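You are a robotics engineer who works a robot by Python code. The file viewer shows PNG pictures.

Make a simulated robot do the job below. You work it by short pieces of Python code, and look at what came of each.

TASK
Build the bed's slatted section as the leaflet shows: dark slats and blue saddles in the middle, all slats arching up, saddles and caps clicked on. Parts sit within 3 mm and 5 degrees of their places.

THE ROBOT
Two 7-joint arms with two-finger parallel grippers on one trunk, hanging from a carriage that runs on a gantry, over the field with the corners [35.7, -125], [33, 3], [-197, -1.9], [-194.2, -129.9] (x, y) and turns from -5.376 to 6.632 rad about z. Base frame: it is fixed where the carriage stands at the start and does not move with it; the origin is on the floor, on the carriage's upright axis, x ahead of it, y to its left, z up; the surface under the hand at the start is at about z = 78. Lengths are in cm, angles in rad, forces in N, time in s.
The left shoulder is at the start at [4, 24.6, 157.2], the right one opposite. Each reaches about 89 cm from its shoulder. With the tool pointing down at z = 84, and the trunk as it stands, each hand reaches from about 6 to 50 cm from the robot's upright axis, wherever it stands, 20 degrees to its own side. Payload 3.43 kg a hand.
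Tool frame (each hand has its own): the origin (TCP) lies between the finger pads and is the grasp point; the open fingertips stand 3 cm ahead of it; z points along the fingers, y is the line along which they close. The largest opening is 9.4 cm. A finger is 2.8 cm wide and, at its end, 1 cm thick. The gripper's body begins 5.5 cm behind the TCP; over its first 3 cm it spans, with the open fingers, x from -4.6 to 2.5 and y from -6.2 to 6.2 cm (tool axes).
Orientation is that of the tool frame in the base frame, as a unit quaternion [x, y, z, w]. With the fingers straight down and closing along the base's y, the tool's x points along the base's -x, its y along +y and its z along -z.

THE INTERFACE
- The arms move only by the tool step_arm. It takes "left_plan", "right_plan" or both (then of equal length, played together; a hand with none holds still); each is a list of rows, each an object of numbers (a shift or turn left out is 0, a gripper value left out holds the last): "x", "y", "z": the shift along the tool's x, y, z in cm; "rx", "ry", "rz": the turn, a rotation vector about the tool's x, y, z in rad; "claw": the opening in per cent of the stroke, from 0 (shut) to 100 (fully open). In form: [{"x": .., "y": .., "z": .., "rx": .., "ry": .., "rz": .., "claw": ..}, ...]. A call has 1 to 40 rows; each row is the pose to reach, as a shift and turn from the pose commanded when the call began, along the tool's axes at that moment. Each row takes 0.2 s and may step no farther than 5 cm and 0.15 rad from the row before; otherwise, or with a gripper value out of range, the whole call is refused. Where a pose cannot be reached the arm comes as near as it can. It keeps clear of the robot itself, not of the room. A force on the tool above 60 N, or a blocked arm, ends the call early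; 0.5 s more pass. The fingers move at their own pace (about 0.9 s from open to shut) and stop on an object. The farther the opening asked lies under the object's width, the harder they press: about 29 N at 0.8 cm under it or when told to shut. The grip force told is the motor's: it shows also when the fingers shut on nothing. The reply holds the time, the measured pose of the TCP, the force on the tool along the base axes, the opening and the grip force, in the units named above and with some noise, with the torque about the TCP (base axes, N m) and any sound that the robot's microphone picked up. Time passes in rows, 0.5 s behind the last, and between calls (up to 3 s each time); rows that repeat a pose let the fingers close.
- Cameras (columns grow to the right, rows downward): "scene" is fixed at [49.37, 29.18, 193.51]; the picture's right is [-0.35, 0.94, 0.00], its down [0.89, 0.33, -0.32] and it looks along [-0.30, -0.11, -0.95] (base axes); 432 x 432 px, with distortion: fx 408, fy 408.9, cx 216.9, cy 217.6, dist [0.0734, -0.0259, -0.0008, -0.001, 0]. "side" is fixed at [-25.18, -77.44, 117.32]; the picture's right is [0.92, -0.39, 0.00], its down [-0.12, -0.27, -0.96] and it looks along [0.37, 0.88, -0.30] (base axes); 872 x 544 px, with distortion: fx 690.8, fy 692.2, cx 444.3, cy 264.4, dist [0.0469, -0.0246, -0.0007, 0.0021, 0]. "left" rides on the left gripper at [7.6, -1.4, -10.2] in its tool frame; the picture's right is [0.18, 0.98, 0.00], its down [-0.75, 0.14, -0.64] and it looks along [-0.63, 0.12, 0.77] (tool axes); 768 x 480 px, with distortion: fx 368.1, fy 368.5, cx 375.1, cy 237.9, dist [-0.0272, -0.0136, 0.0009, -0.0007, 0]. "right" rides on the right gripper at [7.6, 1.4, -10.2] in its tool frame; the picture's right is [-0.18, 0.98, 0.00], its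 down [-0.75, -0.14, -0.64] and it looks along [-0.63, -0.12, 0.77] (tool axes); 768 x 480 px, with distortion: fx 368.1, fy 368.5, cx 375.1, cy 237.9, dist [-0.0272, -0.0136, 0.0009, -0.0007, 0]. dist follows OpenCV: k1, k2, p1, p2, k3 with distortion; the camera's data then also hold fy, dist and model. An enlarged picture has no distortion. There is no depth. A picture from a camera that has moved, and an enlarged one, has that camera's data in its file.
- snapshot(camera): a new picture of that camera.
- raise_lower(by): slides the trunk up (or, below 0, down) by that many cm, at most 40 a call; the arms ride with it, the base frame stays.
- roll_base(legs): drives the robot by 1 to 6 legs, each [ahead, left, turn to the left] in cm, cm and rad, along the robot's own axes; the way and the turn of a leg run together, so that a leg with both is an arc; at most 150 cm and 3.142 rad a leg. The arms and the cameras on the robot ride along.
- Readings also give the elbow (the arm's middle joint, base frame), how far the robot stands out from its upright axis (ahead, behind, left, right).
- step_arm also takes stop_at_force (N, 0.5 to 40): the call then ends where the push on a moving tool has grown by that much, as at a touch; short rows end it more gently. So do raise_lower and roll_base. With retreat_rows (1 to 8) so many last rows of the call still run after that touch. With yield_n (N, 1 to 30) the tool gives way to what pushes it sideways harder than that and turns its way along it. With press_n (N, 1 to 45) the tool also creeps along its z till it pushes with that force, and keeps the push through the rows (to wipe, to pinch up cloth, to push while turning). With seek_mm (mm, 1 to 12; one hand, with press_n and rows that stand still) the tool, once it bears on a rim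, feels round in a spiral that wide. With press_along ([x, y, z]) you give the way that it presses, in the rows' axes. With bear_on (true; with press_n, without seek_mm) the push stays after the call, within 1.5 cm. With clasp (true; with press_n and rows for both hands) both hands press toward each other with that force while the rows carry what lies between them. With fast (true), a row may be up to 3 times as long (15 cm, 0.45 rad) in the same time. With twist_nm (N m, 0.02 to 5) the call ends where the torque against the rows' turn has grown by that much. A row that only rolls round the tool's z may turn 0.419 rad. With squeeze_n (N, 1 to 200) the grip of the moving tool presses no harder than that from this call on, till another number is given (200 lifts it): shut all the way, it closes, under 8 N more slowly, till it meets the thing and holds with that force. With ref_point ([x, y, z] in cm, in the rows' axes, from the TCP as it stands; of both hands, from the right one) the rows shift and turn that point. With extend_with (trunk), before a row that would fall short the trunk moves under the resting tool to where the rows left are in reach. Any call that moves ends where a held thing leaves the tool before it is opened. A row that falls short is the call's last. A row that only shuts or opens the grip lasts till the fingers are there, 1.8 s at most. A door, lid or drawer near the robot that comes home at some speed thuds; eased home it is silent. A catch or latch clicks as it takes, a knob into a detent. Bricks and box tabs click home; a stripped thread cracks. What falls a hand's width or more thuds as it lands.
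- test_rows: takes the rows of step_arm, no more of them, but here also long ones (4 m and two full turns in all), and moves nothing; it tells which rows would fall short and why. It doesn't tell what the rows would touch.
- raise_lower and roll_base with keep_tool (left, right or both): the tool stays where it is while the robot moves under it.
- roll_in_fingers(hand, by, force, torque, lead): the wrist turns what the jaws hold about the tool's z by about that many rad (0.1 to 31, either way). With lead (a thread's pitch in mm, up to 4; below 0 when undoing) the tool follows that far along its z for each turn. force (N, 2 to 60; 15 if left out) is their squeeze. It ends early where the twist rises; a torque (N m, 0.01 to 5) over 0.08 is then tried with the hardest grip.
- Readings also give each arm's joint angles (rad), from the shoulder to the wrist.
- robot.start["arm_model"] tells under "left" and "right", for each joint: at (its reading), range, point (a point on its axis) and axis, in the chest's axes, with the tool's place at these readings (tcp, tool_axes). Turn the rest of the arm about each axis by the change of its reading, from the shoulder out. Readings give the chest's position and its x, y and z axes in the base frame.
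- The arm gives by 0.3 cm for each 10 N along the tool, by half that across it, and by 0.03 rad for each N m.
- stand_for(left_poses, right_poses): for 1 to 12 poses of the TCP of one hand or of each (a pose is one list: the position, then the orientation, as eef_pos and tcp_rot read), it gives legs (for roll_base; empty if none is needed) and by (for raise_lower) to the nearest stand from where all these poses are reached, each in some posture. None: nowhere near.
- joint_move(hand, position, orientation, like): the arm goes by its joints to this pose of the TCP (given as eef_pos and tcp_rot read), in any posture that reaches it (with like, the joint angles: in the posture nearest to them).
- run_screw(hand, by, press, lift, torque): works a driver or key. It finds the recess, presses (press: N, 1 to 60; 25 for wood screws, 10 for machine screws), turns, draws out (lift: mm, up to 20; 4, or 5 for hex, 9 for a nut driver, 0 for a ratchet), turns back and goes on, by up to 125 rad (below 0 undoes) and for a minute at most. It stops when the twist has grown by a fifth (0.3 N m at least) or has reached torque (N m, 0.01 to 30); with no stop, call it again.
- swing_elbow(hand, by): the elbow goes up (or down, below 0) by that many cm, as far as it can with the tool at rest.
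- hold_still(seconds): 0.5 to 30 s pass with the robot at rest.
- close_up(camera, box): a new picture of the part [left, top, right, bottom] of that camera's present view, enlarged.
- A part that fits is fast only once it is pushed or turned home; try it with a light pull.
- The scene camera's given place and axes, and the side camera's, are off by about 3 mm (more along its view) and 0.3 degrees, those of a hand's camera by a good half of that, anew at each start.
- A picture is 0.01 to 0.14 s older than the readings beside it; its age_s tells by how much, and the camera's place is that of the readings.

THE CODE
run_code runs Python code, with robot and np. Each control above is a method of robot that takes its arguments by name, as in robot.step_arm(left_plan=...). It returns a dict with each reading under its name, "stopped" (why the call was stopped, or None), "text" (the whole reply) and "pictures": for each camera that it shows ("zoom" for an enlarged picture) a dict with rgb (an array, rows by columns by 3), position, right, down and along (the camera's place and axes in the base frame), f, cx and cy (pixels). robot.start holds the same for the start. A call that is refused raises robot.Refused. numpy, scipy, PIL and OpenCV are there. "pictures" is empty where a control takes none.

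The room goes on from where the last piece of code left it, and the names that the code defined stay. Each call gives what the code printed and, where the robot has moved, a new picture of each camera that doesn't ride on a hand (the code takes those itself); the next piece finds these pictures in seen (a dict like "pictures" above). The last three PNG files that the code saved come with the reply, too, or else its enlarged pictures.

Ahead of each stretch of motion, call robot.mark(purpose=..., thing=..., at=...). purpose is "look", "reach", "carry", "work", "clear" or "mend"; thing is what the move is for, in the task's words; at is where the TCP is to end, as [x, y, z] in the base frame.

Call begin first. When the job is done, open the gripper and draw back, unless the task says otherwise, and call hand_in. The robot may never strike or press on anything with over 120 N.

Request:
begin()

```text
The code runs in /workdir/runs/start0.
clock: 0.0
left_eef_pos: [54.28, 25.11, 110.86]
left_tcp_rot: [0.001, 1.0, 0.0, 0.001]
left_wrist_force: [-0.4, -1.0, 0.4]
left_moment: [0.04, 0.01, -0.01]
left_width: 9.4
left_gripper_force: 0.0
left_joint angles: [0.337, 0.002, 0.014, 1.422, -0.017, -1.759, 0.005]
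left_elbow: [18.2, 24.49, 126.15]
right_eef_pos: [49.19, -9.01, 110.42]
right_tcp_rot: [0.0, 1.0, 0.0, 0.0]
right_wrist_force: [-0.5, -0.5, -0.2]
right_moment: [0.01, -0.02, 0.0]
right_width: 9.41
right_gripper_force: 0.0
right_joint angles: [0.25, -0.079, -0.342, 1.511, 0.058, -1.773, 0.293]
right_elbow: [15.04, -20.76, 125.36]
trunk travel left (down, up): [-72.5, 5.6]
robot x, y, heading: [0.16, -0.13, 0.003]
stands out: [58.8, 9.4, 31.3, 30.8]
chest position: [-0.08, 0.04, 157.14]
chest axes: [[1.0, 0.0, 0.0], [0.0, 1.0, 0.0], [0.0, 0.0, 1.0]]
at 0 s; pictures: scene, side
```

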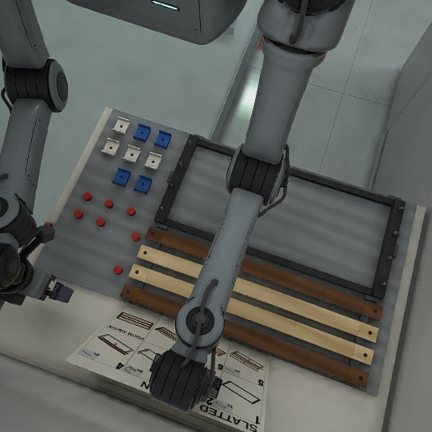

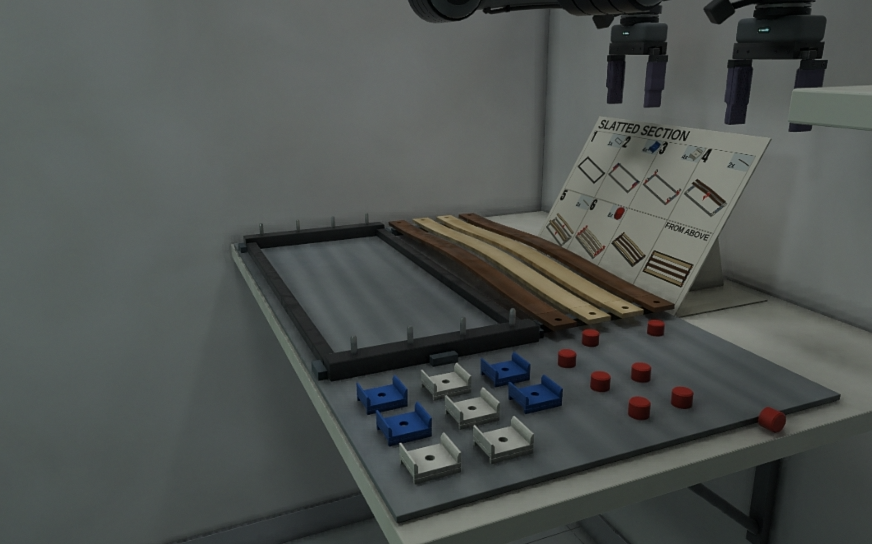

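```python
import numpy as np, cv2
from PIL import Image
print(robot.start.keys())
for k,v in robot.start.items():
    if k not in('pictures','text'): print(k,v)
def save(p,name,scale=1):
    im=Image.fromarray(np.asarray(p['rgb']).astype(np.uint8))
    if scale!=1: im=im.resize((int(im.width*scale),int(im.height*scale)),Image.LANCZOS)
    im.save(name)
r=robot.close_up(camera='side',box=[540,105,780,315]); z=r['pictures']['zoom']; print({k:v for k,v in z.items() if k!='rgb'}, z['rgb'].shape); save(z,'a.png')
r=robot.snapshot(camera='left'); save(r['pictures']['left'],'l.png');print({k:v for k,v in r['pictures']['left'].items() if k!='rgb'})
r=robot.snapshot(camera='right'); save(r['pictures']['right'],'r.png')
```

```text
dict_keys(['stopped', 'text', 'clock', 'left_eef_pos', 'left_tcp_rot', 'left_wrist_force', 'left_moment', 'left_width', 'left_gripper_force', 'left_joint angles', 'left_elbow', 'right_eef_pos', 'right_tcp_rot', 'right_wrist_force', 'right_moment', 'right_width', 'right_gripper_force', 'right_joint angles', 'right_elbow', 'trunk travel left (down, up)', 'robot x, y, heading', 'stands out', 'chest position', 'chest axes', 'pictures', 'arm_model'])
stopped None
clock 0.0
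left_eef_pos [54.28, 25.11, 110.86]
left_tcp_rot [0.001, 1.0, 0.0, 0.001]
left_wrist_force [-0.4, -1.0, 0.4]
left_moment [0.04, 0.01, -0.01]
left_width 9.4
left_gripper_force 0.0
left_joint angles [0.337, 0.002, 0.014, 1.422, -0.017, -1.759, 0.005]
left_elbow [18.2, 24.49, 126.15]
right_eef_pos [49.19, -9.01, 110.42]
right_tcp_rot [0.0, 1.0, 0.0, 0.0]
right_wrist_force [-0.5, -0.5, -0.2]
right_moment [0.01, -0.02, 0.0]
right_width 9.41
right_gripper_force 0.0
right_joint angles [0.25, -0.079, -0.342, 1.511, 0.058, -1.773, 0.293]
right_elbow [15.04, -20.76, 125.36]
trunk travel left (down, up) [-72.5, 5.6]
robot x, y, heading [0.16, -0.13, 0.003]
stands out [58.8, 9.4, 31.3, 30.8]
chest position [-0.08, 0.04, 157.14]
chest axes [[1.0, 0.0, 0.0], [0.0, 1.0, 0.0], [0.0, 0.0, 1.0]]
arm_model {'left': {'at': [0.33615, 0.00122, 0.01379, 1.42279, -0.01815, -1.75894, 0.00436], 'range': [[-1.15192, 2.96706], [-0.40143, 2.56563], [-2.56563, 2.56563], [0.03491, 2.51327], [-1.46608, 1.46608], [-2.00713, 2.00713], [-3.00197, 3.00197]], 'point': [[4.0, 17.32, 0.0], [4.0, 24.62, 0.0], [7.35, 24.63, -9.59], [18.13, 24.7, -30.95], [46.51, 25.09, -28.73], [54.19, 25.06, -27.27], [54.19, 25.06, -32.77]], 'axis': [[0.0, -1.0, 0.0], [0.944, 0.0, 0.3299], [-0.3299, -0.0012, 0.944], [0.0134, -0.9999, 0.0034], [-0.187, 0.0008, 0.9824], [-0.0044, -1.0, 0.0], [0.0001, 0.0, 1.0]], 'slides': [False, False, False, False, False, False, False], 'tcp': [54.19, 25.06, -46.27], 'tool_axes': [[-1.0, 0.0, 0.0001], [0.0, 1.0, 0.0], [-0.0001, 0.0, -1.0]]}, 'right': {'at': [0.24906, -0.07802, -0.34121, 1.51198, 0.05672, -1.77291, 0.29391], 'range': [[-1.15192, 2.96706], [-0.40143, 2.56563], [-2.56563, 2.56563], [0.03491, 2.51327], [-1.46608, 1.46608], [-2.00713, 2.00713], [-3.00197, 3.00197]], 'point': [[4.0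, -17.32, 0.0], [4.0, -24.62, 0.0], [6.5, -23.83, -9.82], [15.16, -20.94, -31.93], [41.79, -11.2, -29.32], [49.12, -8.98, -27.75], [49.12, -8.98, -33.25]], 'axis': [[0.0, -1.0, 0.0], [-0.9691, 0.0, -0.2465], [0.2458, 0.0779, -0.9662], [0.3424, -0.9395, 0.0114], [0.1921, 0.0581, -0.9796], [0.2897, -0.9571, 0.0], [0.0, 0.0, -1.0]], 'slides': [False, False, False, False, False, False, False], 'tcp': [49.12, -8.98, -46.75], 'tool_axes': [[-1.0, 0.0, 0.0], [0.0, 1.0, 0.0], [0.0, 0.0, -1.0]]}}
{'position': array([-25.18, -77.44, 117.32]), 'right': array([ 0.92 , -0.392,  0.   ]), 'down': array([-0.116 , -0.2721, -0.9553]), 'along': array([ 0.3745,  0.8788, -0.2958]), 'f': 1803.0, 'cx': -121.0, 'cy': 413.2, 'age_s': 0.051} (545, 872, 3)
{'position': array([ 46.57,  23.72, 121.14]), 'right': array([-1.843e-01,  9.829e-01, -5.000e-04]), 'down': array([0.7536, 0.1416, 0.6419]), 'along': array([ 0.631 ,  0.1179, -0.7668]), 'f': 368.1, 'cx': 375.1, 'cy': 237.9, 'fy': 368.5, 'dist': array([-0.0272, -0.0136,  0.0009, -0.0007,  0.    ]), 'model': 'radial', 'age_s': 0.028}
at 0 s; pictures: a.png, l.png, r.png
```

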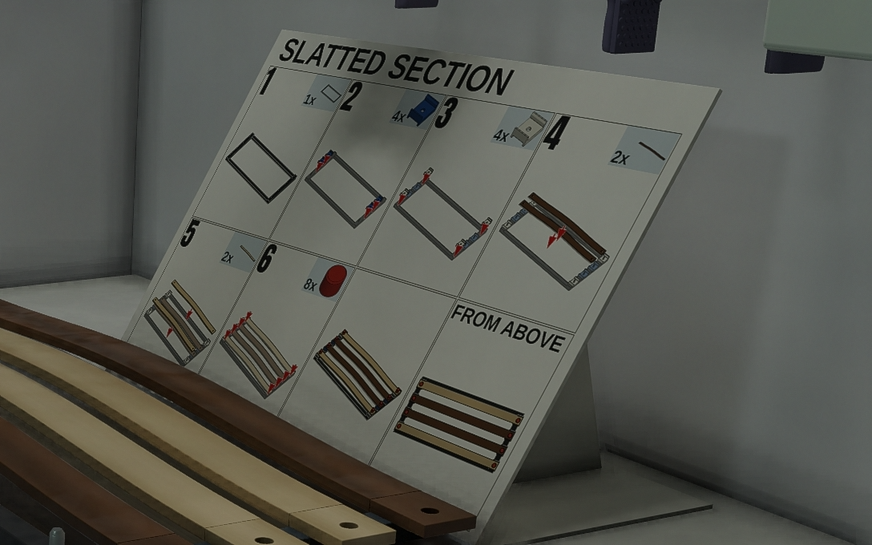

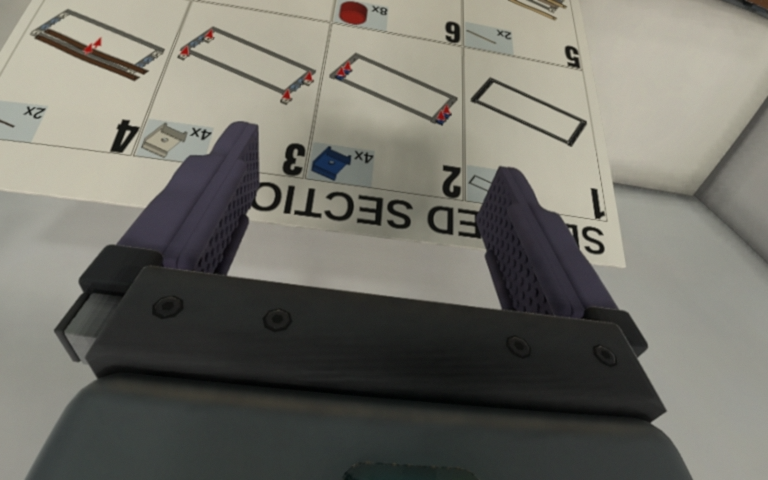

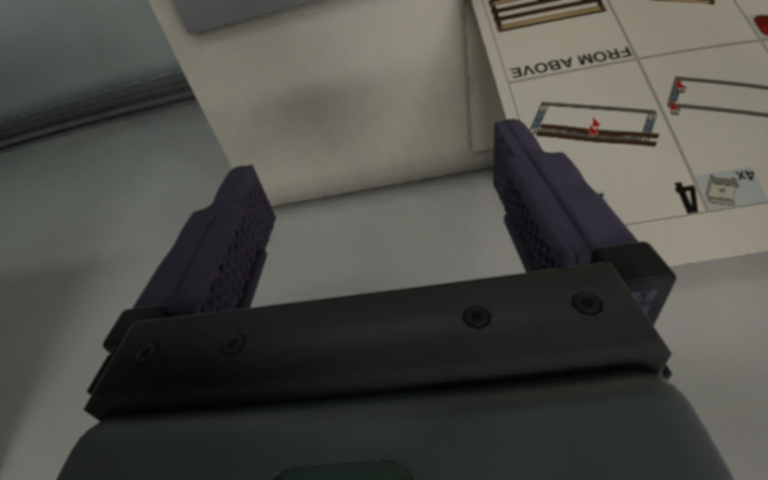

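```python
def zoom(cam,box,name,gain=1.0):
    r=robot.close_up(camera=cam,box=box); z=r['pictures']['zoom']
    a=np.clip(np.asarray(z['rgb']).astype(float)*gain,0,255).astype(np.uint8)
    Image.fromarray(a).save(name); return z
z=zoom('side',[570,125,690,200],'a.png',1.8)
z=zoom('side',[540,195,660,270],'b.png',1.8)
z=zoom('side',[610,215,730,290],'c.png',1.8)
```

```text
at 0 s; pictures: a.png, b.png, c.png
```

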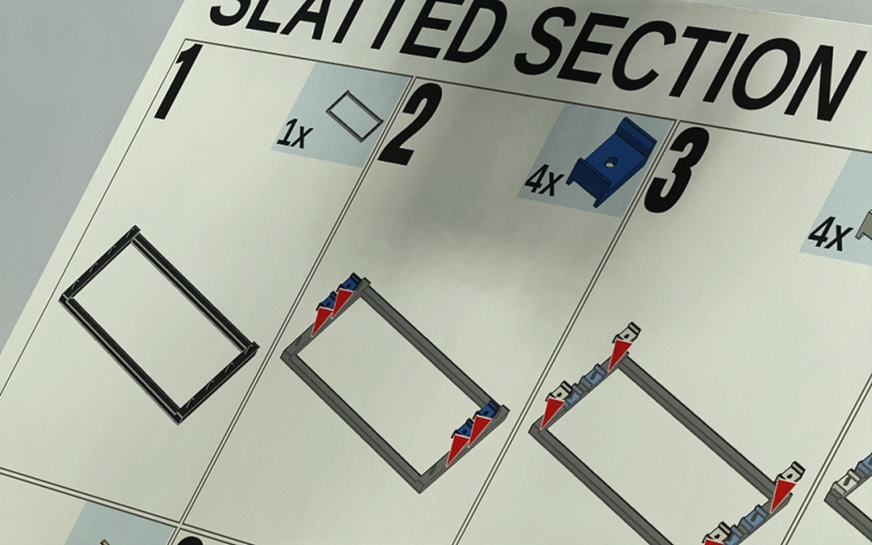

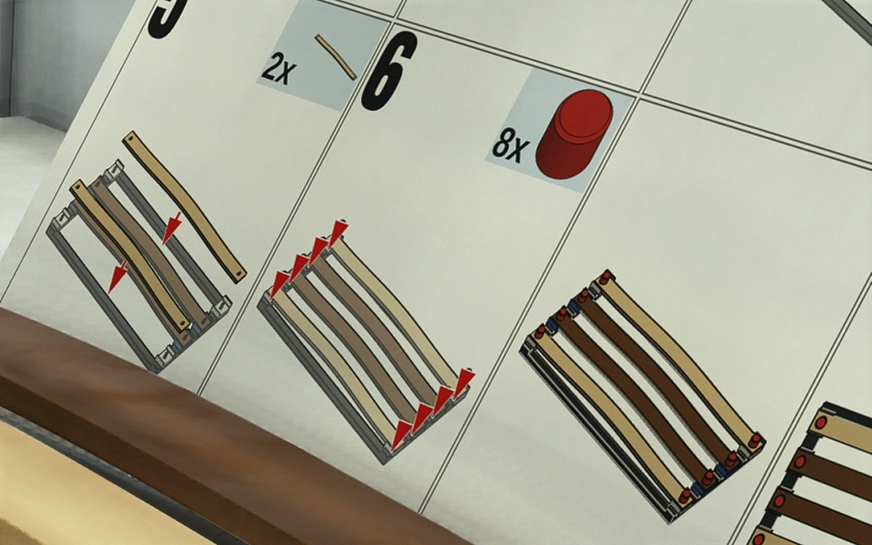

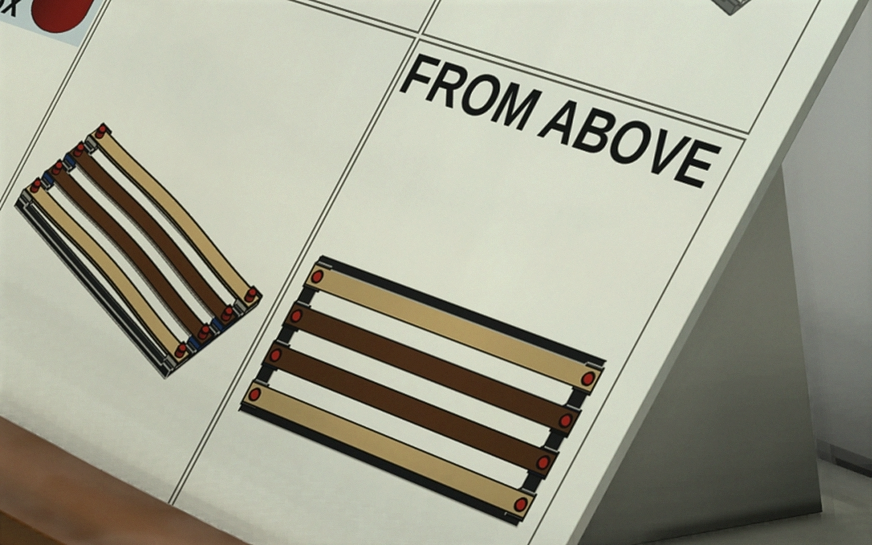

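```python
z=zoom('side',[340,330,580,490],'a.png',1.6)
z=zoom('side',[550,290,810,450],'b.png',1.6)
z=zoom('side',[300,280,570,400],'c.png',1.8)
```

```text
at 0 s; pictures: a.png, b.png, c.png
```

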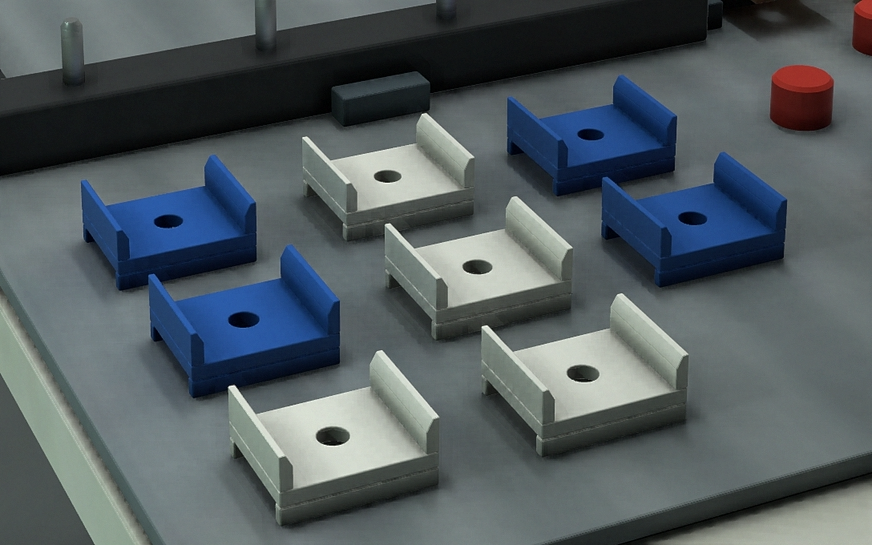

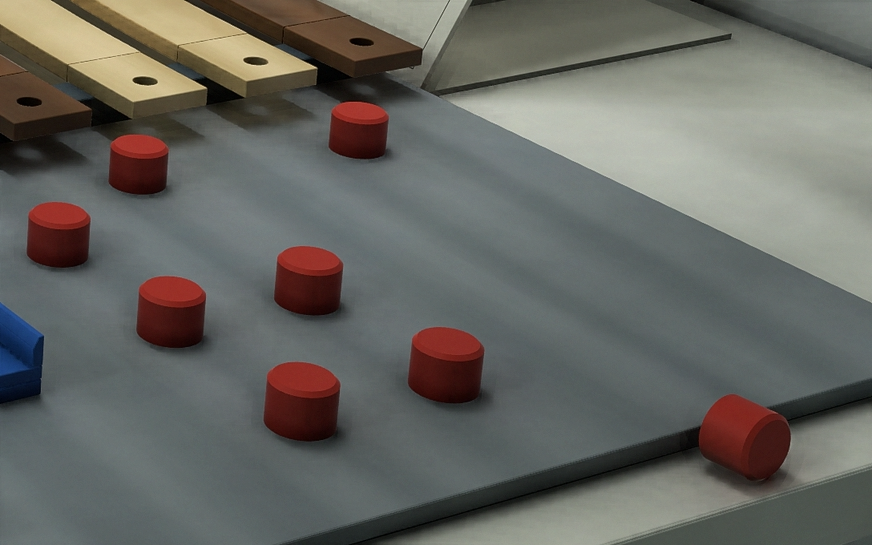

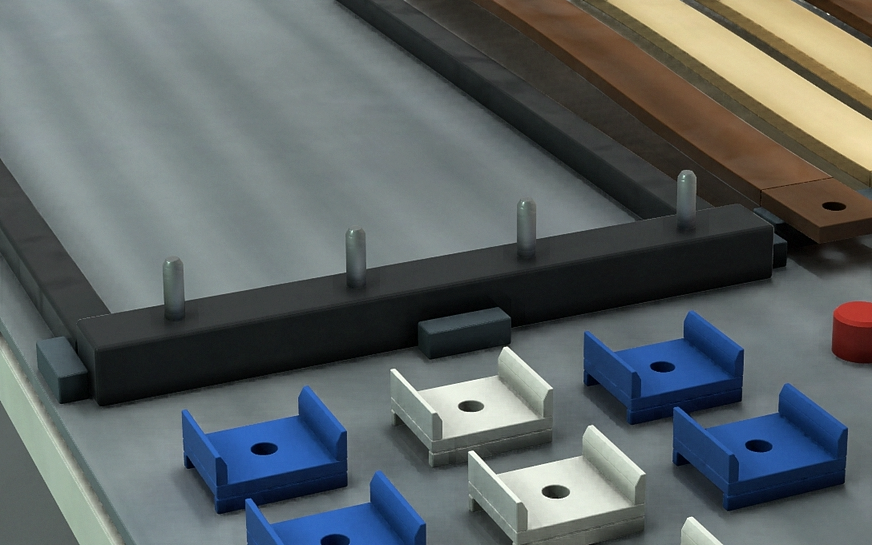

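```python
z=zoom('side',[370,190,700,350],'a.png',1.8)
z=zoom('side',[730,390,820,450],'b.png',1.8)
z=zoom('side',[220,195,500,290],'c.png',1.8)
```

```text
at 0 s; pictures: a.png, b.png, c.png
```

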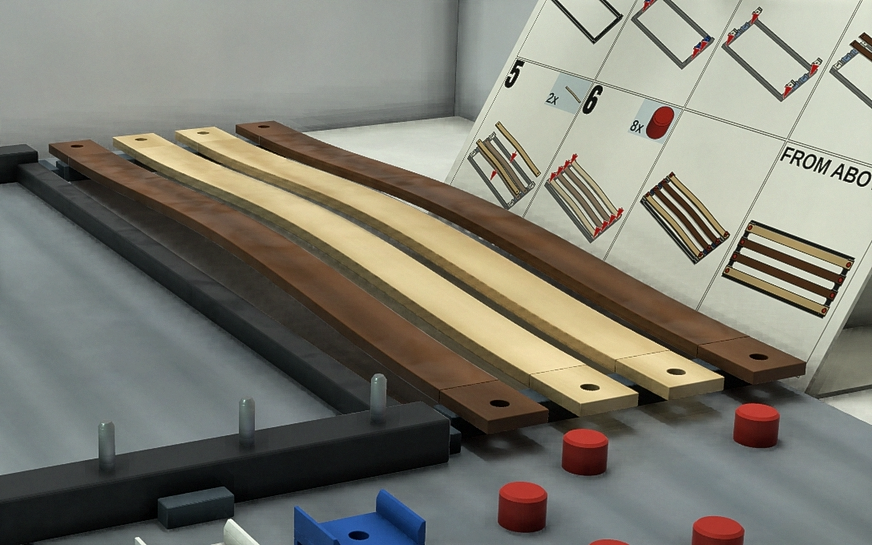

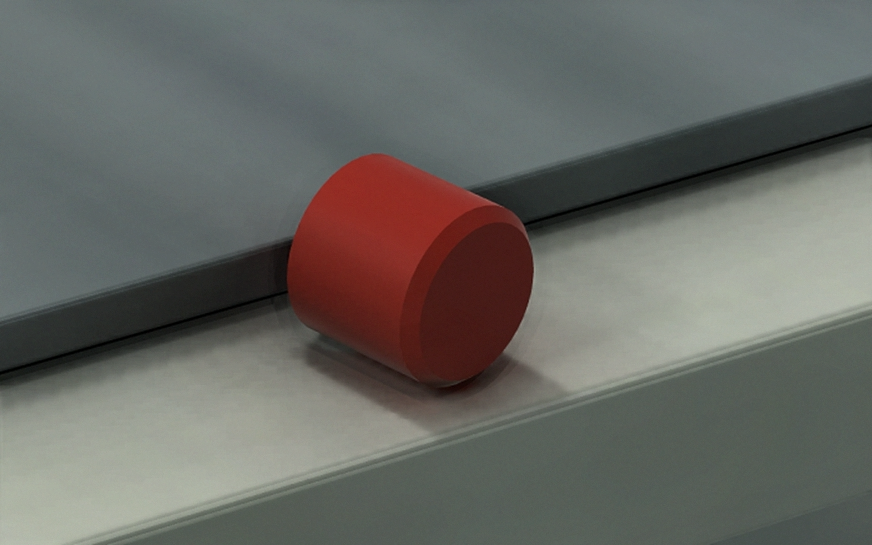

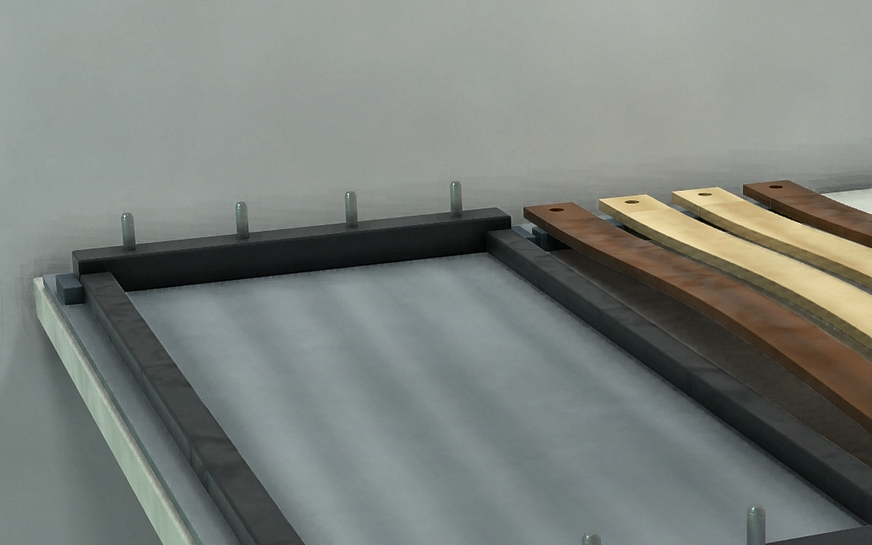

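```python
z=zoom('scene',[50,100,200,250],'a.png',1.6);print(z['rgb'].shape,{k:v for k,v in z.items() if k!='rgb'})
z=zoom('scene',[20,170,190,340],'b.png',1.6)
z=zoom('scene',[230,170,432,400],'c.png',1.6)
```

```text
(432, 432, 3) {'position': array([ 49.37,  29.18, 193.51]), 'right': array([-0.3537,  0.9354,  0.    ]), 'down': array([ 0.8854,  0.3347, -0.3226]), 'along': array([-0.3018, -0.1141, -0.9465]), 'f': 1184.3, 'cx': 479.5, 'cy': 338.2, 'age_s': 0.036}
at 0 s; pictures: a.png, b.png, c.png
```

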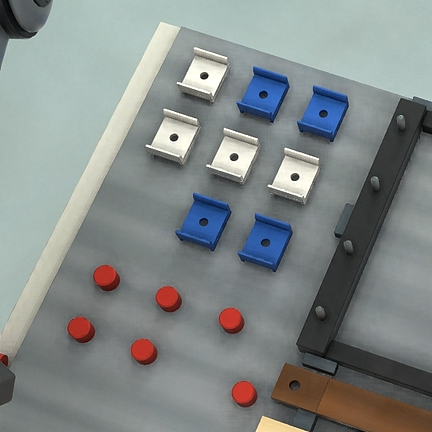

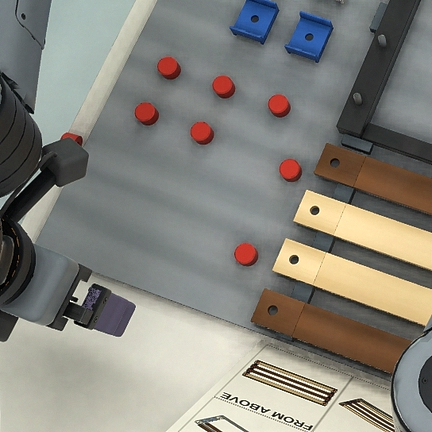

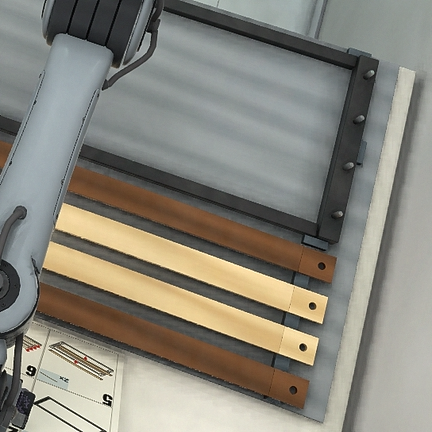

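```python
from scipy.spatial.transform import Rotation as Rot
from scipy.optimize import least_squares
def axes(p):
    R=np.array([p['right'],p['down'],p['along']],float)
    U,S,Vt=np.linalg.svd(R); return U@Vt
def ray(p,u,v):
    fx=p['f']; fy=p.get('fy',fx)
    if 'dist' in p:
        K=np.array([[fx,0,p['cx']],[0,fy,p['cy']],[0,0,1]])
        x,y=cv2.undistortPoints(np.array([[[u,v]]],float),K,np.array(p['dist'],float))[0,0]
    else: x,y=(u-p['cx'])/fx,(v-p['cy'])/fy
    d=axes(p).T@np.array([x,y,1.]); return np.array(p['position'],float),d/np.linalg.norm(d)
def proj(p,P):
    P=np.atleast_2d(np.array(P,float)); c=(P-np.array(p['position']))@axes(p).T
    x=c[:,0]/c[:,2]; y=c[:,1]/c[:,2]
    if 'dist' in p:
        k1,k2,p1,p2,k3=p['dist']; r2=x*x+y*y; s=1+k1*r2+k2*r2*r2+k3*r2**3
        x,y=x*s+2*p1*x*y+p2*(r2+2*x*x), y*s+p1*(r2+2*y*y)+2*p2*x*y
    o=np.stack([p['cx']+p['f']*x,p['cy']+p.get('fy',p['f'])*y],1)
    return o[0] if len(o)==1 else o
def onz(p,u,v,z):
    o,d=ray(p,u,v); return o+d*(z-o[2])/d[2]
def tri(rays):
    A=np.zeros((3,3));b=np.zeros(3)
    for o,d in rays:
        M=np.eye(3)-np.outer(d,d);A+=M;b+=M@o
    P=np.linalg.solve(A,b)
    return P,[round(float(np.linalg.norm(np.cross(P-o,d))),3) for o,d in rays]
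np.set_printoptions(precision=3,suppress=True,linewidth=150)
SC=robot.start['pictures']['scene']; SD=robot.start['pictures']['side']
print({k:v for k,v in SC.items() if k!='rgb'});print({k:v for k,v in SD.items() if k!='rgb'})
zs1=robot.close_up(camera='scene',box=[50,100,200,250])['pictures']['zoom']
zs2=robot.close_up(camera='scene',box=[20,170,190,340])['pictures']['zoom']
zs3=robot.close_up(camera='scene',box=[230,170,432,400])['pictures']['zoom']
zd1=robot.close_up(camera='side',box=[340,330,580,490])['pictures']['zoom']
zd2=robot.close_up(camera='side',box=[550,290,810,450])['pictures']['zoom']
zd3=robot.close_up(camera='side',box=[300,280,570,400])['pictures']['zoom']
zd4=robot.close_up(camera='side',box=[370,190,700,350])['pictures']['zoom']
zd5=robot.close_up(camera='side',box=[220,195,500,290])['pictures']['zoom']
def T(n,p1,a,p2,b):
    P,e=tri([ray(p1,*a),ray(p2,*b)]);print(n,P,e);return P
for n,a,b in [('w1',(204,75),(333,436)),('b1',(264,94),(243,319)),('b2',(324,114),(168,221)),('w2',(174,137),(583,373)),('w3',(234,157),(477,267)),('w4',(294,177),(387,176)),('b3',(203,222),(692,218)),('b4',(265,242),(591,134))]: T(n,zs1,a,zd1,b)
for n,a,b in [('c1',(105,277),(302,377)),('c2',(168,298),(171,290)),('c3',(230,320),(59,214)),('c4',(80,329),(447,341)),('c5',(143,351),(309,259)),('c6',(243,393),(139,146))]: T(n,zs1,a,zd2,b)
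T('c7',zs2,(245,254),zd2,(359,112))
for n,a,b in [('pR1',(400,119),(173,259)),('pR2',(374,181),(355,230)),('pR3',(347,245),(526,201)),('pR4',(319,311),(686,172))]: T(n,zs1,a,zd3,b)
for n,a,b in [('pL1',(371,73),(127,214)),('pL2',(361,118),(241,203)),('pL3',(350,165),(350,193)),('pL4',(339,214),(455,182))]: T(n,zs3,a,zd5,b)
for n,a,b in [('hR1',(335,162),(499,403)),('hR2',(314,210),(589,387)),('hR3',(294,259),(676,371)),('hR4',(272,310),(758,356))]: T(n,zs2,a,zd4,b)
for n,a,b in [('hL1',(321,265),(556,209)),('hL2',(312,306),(631,201)),('hL3',(303,347),(704,194)),('hL4',(293,390),(776,186))]: T(n,zs3,a,zd5,b)
```

```text
{'position': array([ 49.37,  29.18, 193.51]), 'right': array([-0.354,  0.935,  0.   ]), 'down': array([ 0.885,  0.335, -0.323]), 'along': array([-0.302, -0.114, -0.947]), 'f': 408.0, 'cx': 216.9, 'cy': 217.6, 'fy': 408.9, 'dist': array([ 0.073, -0.026, -0.001, -0.001,  0.   ]), 'model': 'radial', 'age_s': 0.036}
{'position': array([-25.18, -77.44, 117.32]), 'right': array([ 0.92 , -0.392,  0.   ]), 'down': array([-0.116, -0.272, -0.955]), 'along': array([ 0.374,  0.879, -0.296]), 'f': 690.8, 'cx': 444.3, 'cy': 264.4, 'fy': 692.2, 'dist': array([ 0.047, -0.025, -0.001,  0.002,  0.   ]), 'model': 'radial', 'age_s': 0.051}
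w1 [ -4.16  -23.567  80.211] [0.402, 0.402]
b1 [ -4.301 -16.481  80.166] [0.433, 0.433]
b2 [-4.384 -9.423 80.09 ] [0.425, 0.425]
w2 [  3.822 -23.395  80.178] [0.372, 0.372]
w3 [  3.71  -16.383  80.119] [0.368, 0.368]
w4 [ 3.599 -9.424 80.116] [0.343, 0.343]
b3 [ 11.701 -16.264  80.116] [0.313, 0.313]
b4 [11.551 -9.282 80.12 ] [0.374, 0.374]
c1 [ 20.944 -22.881  80.565] [0.266, 0.266]
c2 [ 20.779 -15.874  80.52 ] [0.313, 0.313]
c3 [20.699 -8.933 80.525] [0.282, 0.282]
c4 [ 26.929 -22.744  80.557] [0.296, 0.296]
c5 [ 26.794 -15.763  80.516] [0.296, 0.296]
c6 [27.254 -4.545 80.487] [0.298, 0.298]
c7 [37.743 -5.118 80.482] [0.286, 0.286]
pR1 [-4.901 -0.456 83.858] [0.359, 0.359]
pR2 [ 2.581 -0.307 83.755] [0.316, 0.316]
pR3 [10.086 -0.152 83.736] [0.289, 0.289]
pR4 [17.575  0.012 83.801] [0.268, 0.268]
pL1 [-6.134 63.62  83.705] [0.449, 0.449]
pL2 [ 1.351 63.777 83.691] [0.457, 0.457]
pL3 [ 8.832 63.894 83.628] [0.423, 0.423]
pL4 [16.341 64.044 83.657] [0.394, 0.394]
hR1 [24.836  0.051 81.13 ] [0.367, 0.367]
hR2 [30.658  0.12  81.106] [0.292, 0.292]
hR3 [36.465  0.276 81.106] [0.333, 0.333]
hR4 [42.287  0.381 81.102] [0.268, 0.268]
hL1 [23.65  64.119 81.025] [0.483, 0.483]
hL2 [29.523 64.323 80.976] [0.416, 0.416]
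hL3 [35.297 64.479 80.92 ] [0.445, 0.445]
hL4 [41.162 64.556 80.953] [0.438, 0.438]
at 0 s; pictures: 022_zoom.png, 023_zoom.png, 024_zoom.png
```

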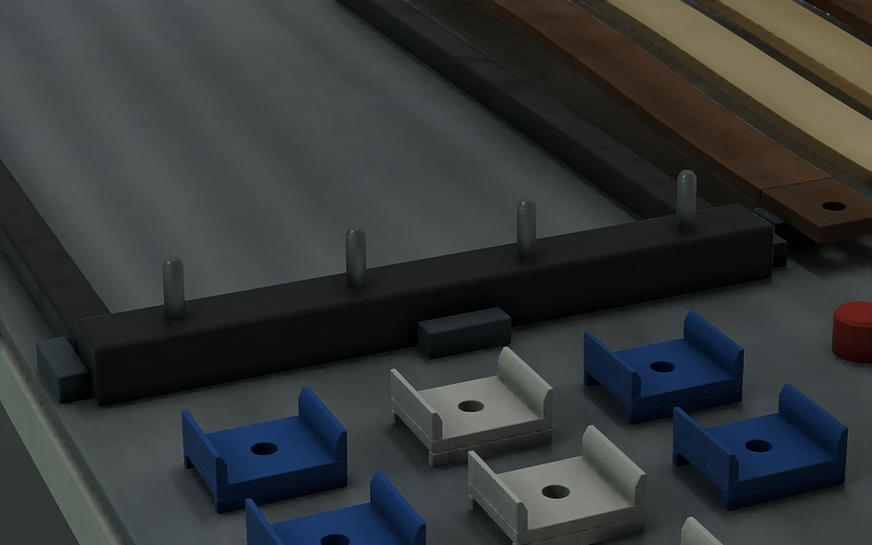

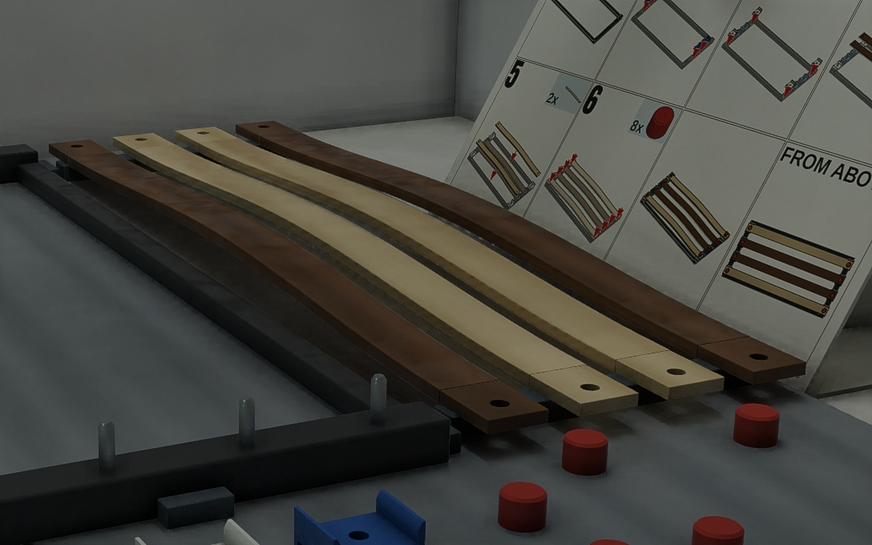

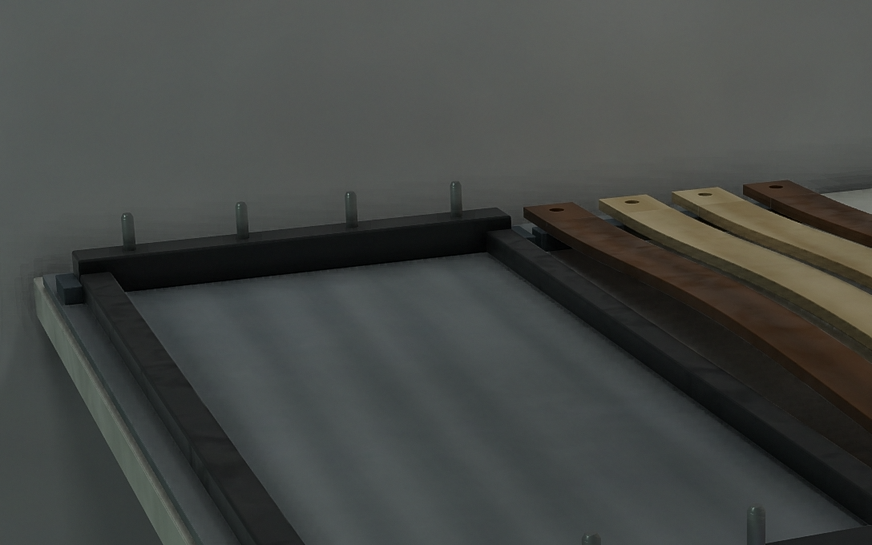

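```python
z=zoom('side',[660,0,872,200],'a.png',1.8)
r=robot.snapshot(camera='scene'); print(r['text']); 
a=np.clip(r['pictures']['scene']['rgb']*1.5,0,255).astype(np.uint8); Image.fromarray(a).resize((1000,1000),Image.LANCZOS).save('b.png')
z=zoom('scene',[15,195,87,267],'c.png',1.8)
o,d=ray(SD,790,90)
for t in (30,40,50,60,70,80,90,100): 
    P=o+d*t; print(t,P,proj(SC,P))
print(onz(SD,772,419,79.2))
```

```text
taken
30 [ -2.681 -57.656 115.777] [-51.841   2.907]
40 [  4.818 -51.061 115.263] [-42.318  37.697]
50 [ 12.318 -44.466 114.748] [-32.408  74.021]
60 [ 19.818 -37.871 114.234] [-22.139 111.973]
70 [ 27.317 -31.276 113.72 ] [-11.531 151.697]
80 [ 34.817 -24.681 113.205] [ -0.6   193.399]
90 [ 42.316 -18.087 112.691] [ 10.657 237.365]
100 [ 49.816 -11.492 112.177] [ 22.263 283.974]
[ 33.455 -29.648  79.2  ]
at 0 s; pictures: a.png, b.png, c.png
```

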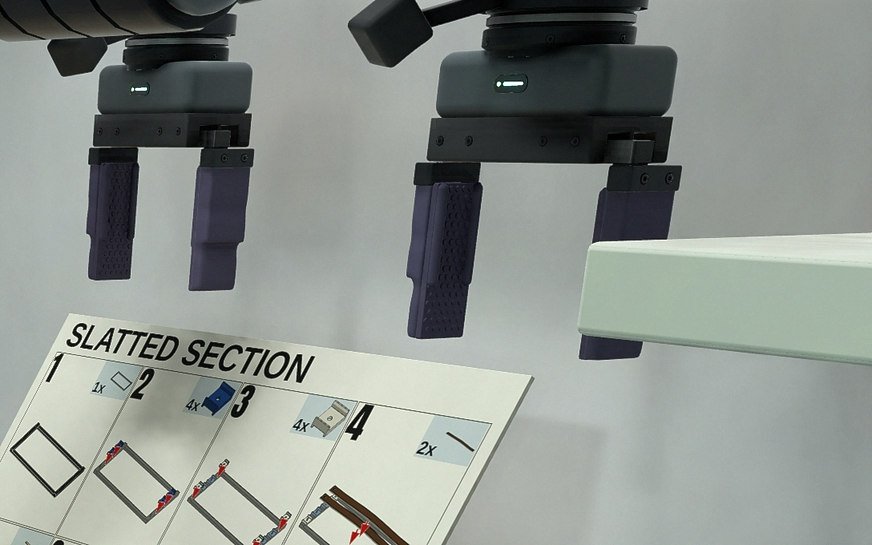

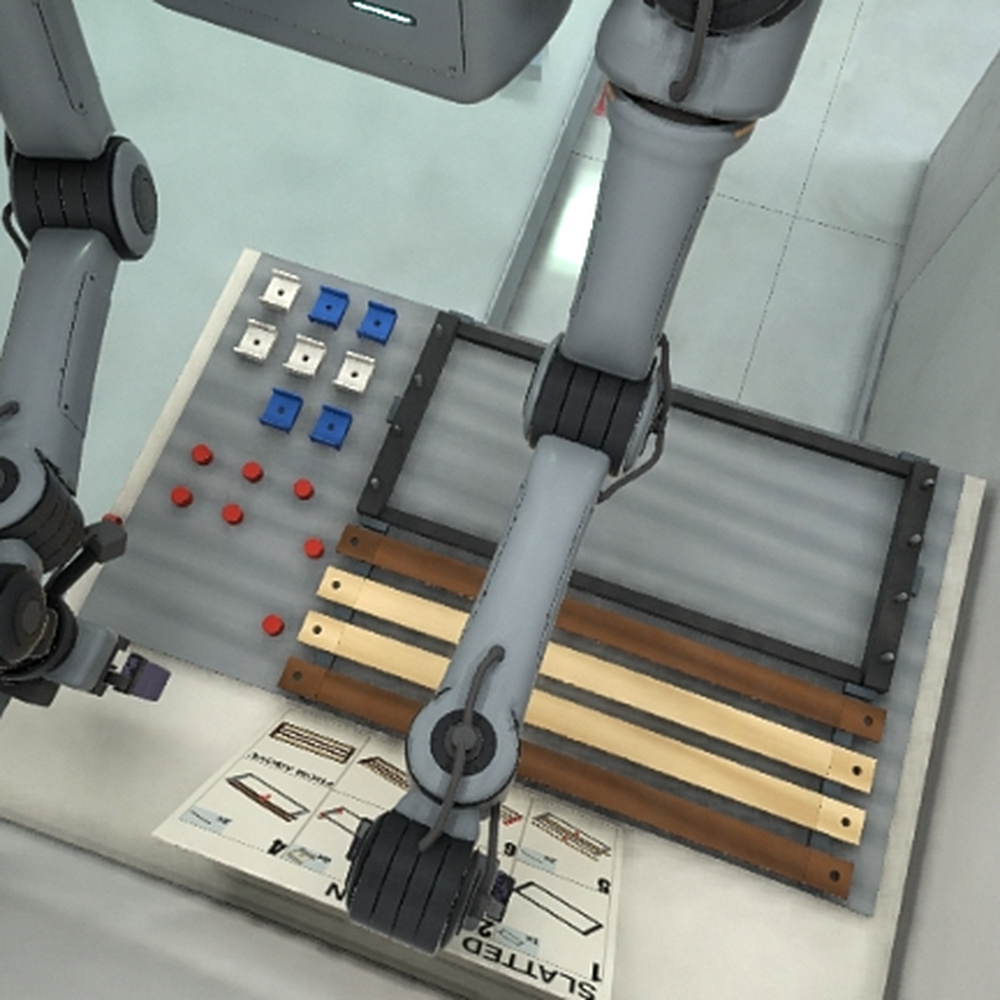

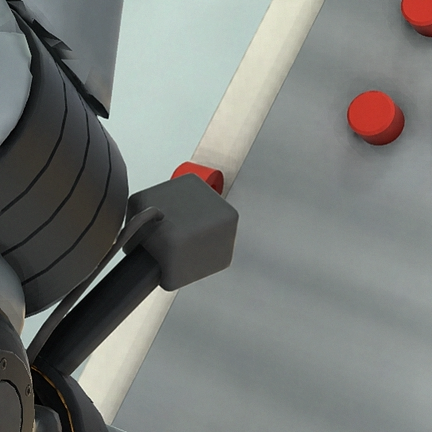

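```python
AM=robot.start['arm_model']
def fk(side,q,full=False):
    m=AM[side]; R=np.eye(3); t=np.zeros(3); pts=[]
    for i in range(7):
        a=np.array(m['axis'][i],float); a/=np.linalg.norm(a); p=np.array(m['point'][i],float)
        pts.append(R@p+t)
        Ri=Rot.from_rotvec(a*(q[i]-m['at'][i])).as_matrix()
        t=t+R@(p-Ri@p); R=R@Ri
    P=R@np.array(m['tcp'])+t; A=R@np.array(m['tool_axes']).T
    return (P,A,np.array(pts)) if full else (P,A)
R0=np.diag([-1.,1,-1])
def Rz(a): return Rot.from_rotvec([0,0,a]).as_matrix()
def ik(side,P,A,chest,head=0,q0=None,w=0.3):
    m=AM[side]; rg=np.array(m['range']); H=Rz(head)
    Pc=H.T@(np.array(P)-np.array(chest)); Ac=H.T@A
    if q0 is None: q0=np.array(m['at'])
    mid=rg.mean(1); half=(rg[:,1]-rg[:,0])/2
    def f(q):
        p,a=fk(side,q); return np.r_[(p-Pc)*10,Rot.from_matrix(a@Ac.T).as_rotvec()*200,w*((q-mid)/half)**3]
    s=least_squares(f,np.clip(q0,rg[:,0]+.02,rg[:,1]-.02),bounds=(rg[:,0]+.01,rg[:,1]-.01),max_nfev=60)
    p,a,pts=fk(side,s.x,True)
    return s.x,np.linalg.norm(p-Pc),np.min(np.minimum(s.x-rg[:,0],rg[:,1]-s.x)),pts@H.T+np.array(chest)
tg={'w1':(-4.2,-23.5,82),'b3':(11.7,-16.3,82),'c4':(27,-22.7,82),'c7':(37.7,-5,82),'pR1':(-4.9,-.4,84),'pR4':(17.6,0,84),'pL1':(-6.1,63.6,84),'pL4':(16.3,64,84),'s4':(41.7,32.4,83),'s1':(-5.5,31.6,86)}
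for chest,head in [((-20,0,140),0),((-15,0,140),-0.2),((-20,0,135),-0.3),((-15,0,135),0)]:
    print(chest,head)
    for n,P in tg.items():
        q,e,mg,pts=ik('left',P,R0,chest,head); print('  ',n,q.round(2),round(e,2),round(mg,2),pts[3].round(0))
```

```text
(-20, 0, 140) 0
   w1 [ 0.1  -0.33 -1.31  1.09 -0.12 -1.43  1.44] 0.0 0.08 [-12.  11. 109.]
   b3 [ 0.28 -0.26 -0.94  1.05 -0.51 -1.4   1.47] 0.0 0.15 [ -5.  14. 110.]
   c4 [ 0.62 -0.39 -0.91  0.59 -0.47 -1.02  1.4 ] 4.14 0.01 [  3.   9. 116.]
   c7 [ 0.84 -0.39 -0.33  0.18 -0.   -1.02  0.5 ] 1.5 0.01 [  9.  11. 121.]
   pR1 [-0.16  0.31 -1.07  1.89 -0.22 -1.54  1.32] 0.0 0.46 [-20.  32. 107.]
   pR4 [ 0.07 -0.04 -0.58  1.48 -0.27 -1.56  0.86] 0.0 0.36 [-11.  21. 106.]
   pL1 [ 0.01  0.04  1.26  1.53  0.31 -1.57 -1.58] 0.0 0.44 [-15.  29. 106.]
   pL4 [ 0.29  0.27  0.83  1.07  0.38 -1.46 -1.24] 0.0 0.55 [ -5.  36. 110.]
   s4 [ 0.75  0.12  0.06  0.46 -0.13 -1.21 -0.  ] 0.0 0.43 [  9.  29. 117.]
   s1 [-0.67 -0.34  0.6   2.18 -0.83 -1.39  0.15] 0.0 0.06 [-34.  15. 113.]
(-15, 0, 140) -0.2
   w1 [ 0.06 -0.24 -1.32  1.22 -0.03 -1.47  1.55] 0.0 0.16 [ -6.  12. 108.]
   b3 [ 0.11 -0.1  -0.91  1.35 -0.3  -1.49  1.41] 0.0 0.3 [ -2.  16. 107.]
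   c4 [ 0.62 -0.39 -0.72  0.52 -0.41 -1.19  1.38] 0.08 0.01 [ 10.   5. 116.]
   c7 [ 0.48 -0.09 -0.39  0.89 -0.48 -1.34  1.05] 0.0 0.32 [ 11.  16. 112.]
   pR1 [-0.11  0.44 -1.35  1.97  0.24 -1.51  1.33] 0.0 0.49 [ -7.  35. 108.]
   pR4 [-0.15  0.09 -0.56  1.75 -0.03 -1.57  0.8 ] 0.0 0.44 [ -8.  25. 106.]
   pL1 [-0.01  0.03  1.75  1.54  0.12 -1.57 -1.66] 0.0 0.43 [ -6.  28. 106.]
   pL4 [ 0.11  0.22  1.21  1.28  0.42 -1.52 -1.43] 0.0 0.49 [  0.  32. 108.]
   s4 [ 0.28  0.14  0.38  1.16 -0.21 -1.47  0.  ] 0.0 0.54 [  7.  27. 109.]
   s1 [-1.07 -0.17  0.53  2.22 -0.82 -1.03  0.53] 0.0 0.08 [-35.  25. 122.]
(-20, 0, 135) -0.3
   w1 [ 0.08 -0.19 -1.18  1.41  0.09 -1.62  1.4 ] 0.0 0.22 [ -8.  13. 102.]
   b3 [ 0.1  -0.09 -0.82  1.5   0.18 -1.63  0.94] 0.0 0.31 [ -5.  16. 102.]
   c4 [ 0.64 -0.28 -0.54  0.7  -0.57 -1.35  1.45] 0.0 0.12 [  8.   5. 111.]
   c7 [ 0.53 -0.04 -0.19  0.96 -0.63 -1.46  1.12] 0.0 0.36 [  9.  15. 107.]
   pR1 [-0.24  0.43 -1.04  2.13 -0.01 -1.64  1.4 ] 0.0 0.37 [-11.  35. 104.]
   pR4 [-0.09  0.11 -0.52  1.84  0.36 -1.72  0.47] 0.0 0.29 [ -9.  25. 101.]
   pL1 [-0.04  0.06  1.73  1.64  0.25 -1.7  -1.68] 0.0 0.3 [ -9.  28. 101.]
   pL4 [ 0.07  0.29  1.24  1.35  0.37 -1.65 -1.32] 0.0 0.36 [ -2.  33. 104.]
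   s4 [ 0.36  0.17  0.41  1.18  0.35 -1.58 -0.49] 0.0 0.43 [  7.  25. 105.]
   s1 [-0.73 -0.39  0.41  2.35  1.46 -1.57 -1.72] 0.4 0.01 [-31.  17. 109.]
(-15, 0, 135) 0
   w1 [ 0.04 -0.28 -1.43  1.31  0.01 -1.59  1.42] 0.0 0.12 [ -9.  12. 103.]
   b3 [ 0.11 -0.2  -1.05  1.39 -0.   -1.61  1.07] 0.0 0.21 [ -6.  15. 103.]
   c4 [ 0.55 -0.39 -0.88  0.79 -0.6  -1.25  1.53] 2.01 0.01 [  7.   9. 110.]
   c7 [ 0.66 -0.23 -0.52  0.7  -0.69 -1.33  1.23] 0.0 0.17 [ 11.  15. 111.]
   pR1 [-0.2   0.35 -1.14  2.07 -0.39 -1.67  1.55] 0.0 0.33 [-16.  34. 103.]
   pR4 [-0.02  0.04 -0.75  1.76  0.13 -1.71  0.63] 0.0 0.29 [ -9.  24. 101.]
   pL1 [-0.03  0.01  1.38  1.71  0.21 -1.71 -1.59] 0.0 0.3 [-11.  28. 101.]
   pL4 [ 0.15  0.22  0.88  1.39  0.3  -1.66 -1.2 ] 0.0 0.35 [ -4.  34. 103.]
   s4 [ 0.44  0.08  0.16  1.11 -0.24 -1.55  0.06] 0.0 0.45 [  6.  28. 106.]
   s1 [-0.77 -0.37  0.21  2.37  1.21 -1.46 -1.62] 0.0 0.03 [-31.  13. 110.]
at 0 s; pictures: none, as the robot has not moved
```

```python
q=[0,1,0,0]
print(robot.stand_for(left_poses=[list(P)+q for P in tg.values()])['text'])
print(robot.stand_for(left_poses=[list(tg[k])+q for k in ['w1','b3','pR1','pR4','pL1','pL4']])['text'])
print(robot.stand_for(left_poses=[list(tg[k])+q for k in ['s1','s4','pL1','pL4']],right_poses=[list(tg[k])+q for k in ['w1','b3','c4','c7','pR1','pR4']])['text'])
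```

```text
legs: [[0.0, -7.5, 0.0], [0.0, 0.0, -0.262]]
by: -20.0
legs: [[0.0, -7.5, 0.0]]
by: -30.0
legs: []
by: -20.0
at 0 s; pictures: scene, side
```

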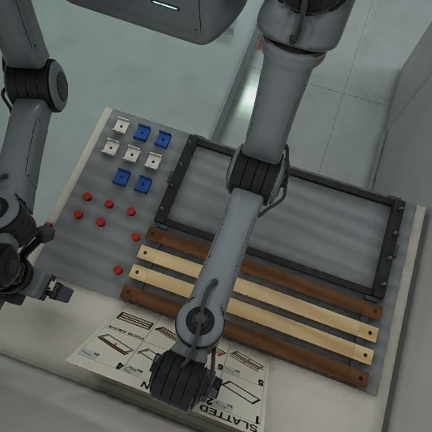

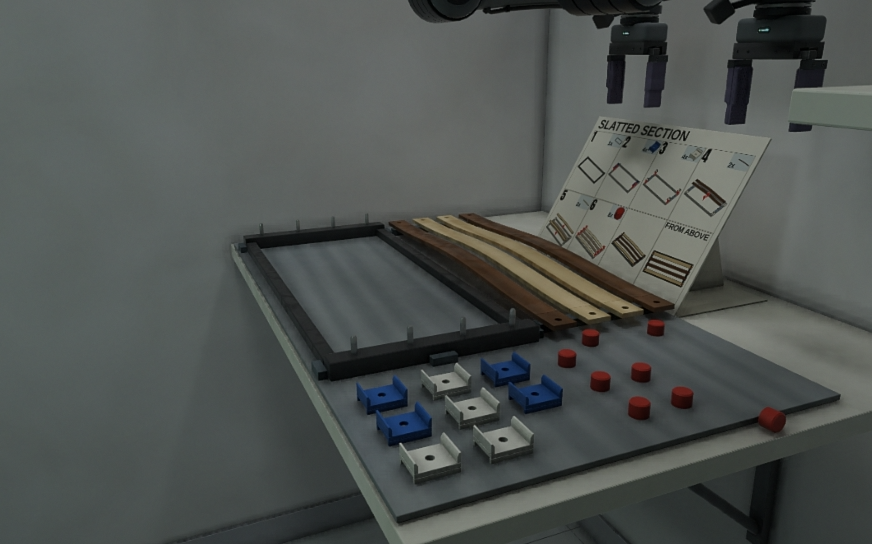

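```python
def zat(cam,P,w,name=None,gain=1.6):
    base=SC if cam=='scene' else SD if cam=='side' else robot.snapshot(camera=cam)['pictures'][cam]
    u,v=proj(base,P); H,W=base['rgb'].shape[:2]; h=w*H/W
    l=min(max(u-w/2,0),W-w); t=min(max(v-h/2,0),H-h)
    z=robot.close_up(camera=cam,box=[float(l),float(t),float(l+w),float(t+h)])['pictures']['zoom']
    if name: Image.fromarray(np.clip(np.asarray(z['rgb'])*gain,0,255).astype(np.uint8)).save(name)
    return z
za=zat('side',(-4.16,-23.57,80.2),100,'a.png'); print(za['f'])
zb=zat('side',(-4.9,-0.4,81.5),100,'b.png',2.6)
zc=zat('scene',(-4.16,-23.57,80.2),40,'c.png');print(zc['f'])
```

```text
6034.7
4441.0
at 0 s; pictures: a.png, b.png, c.png
```

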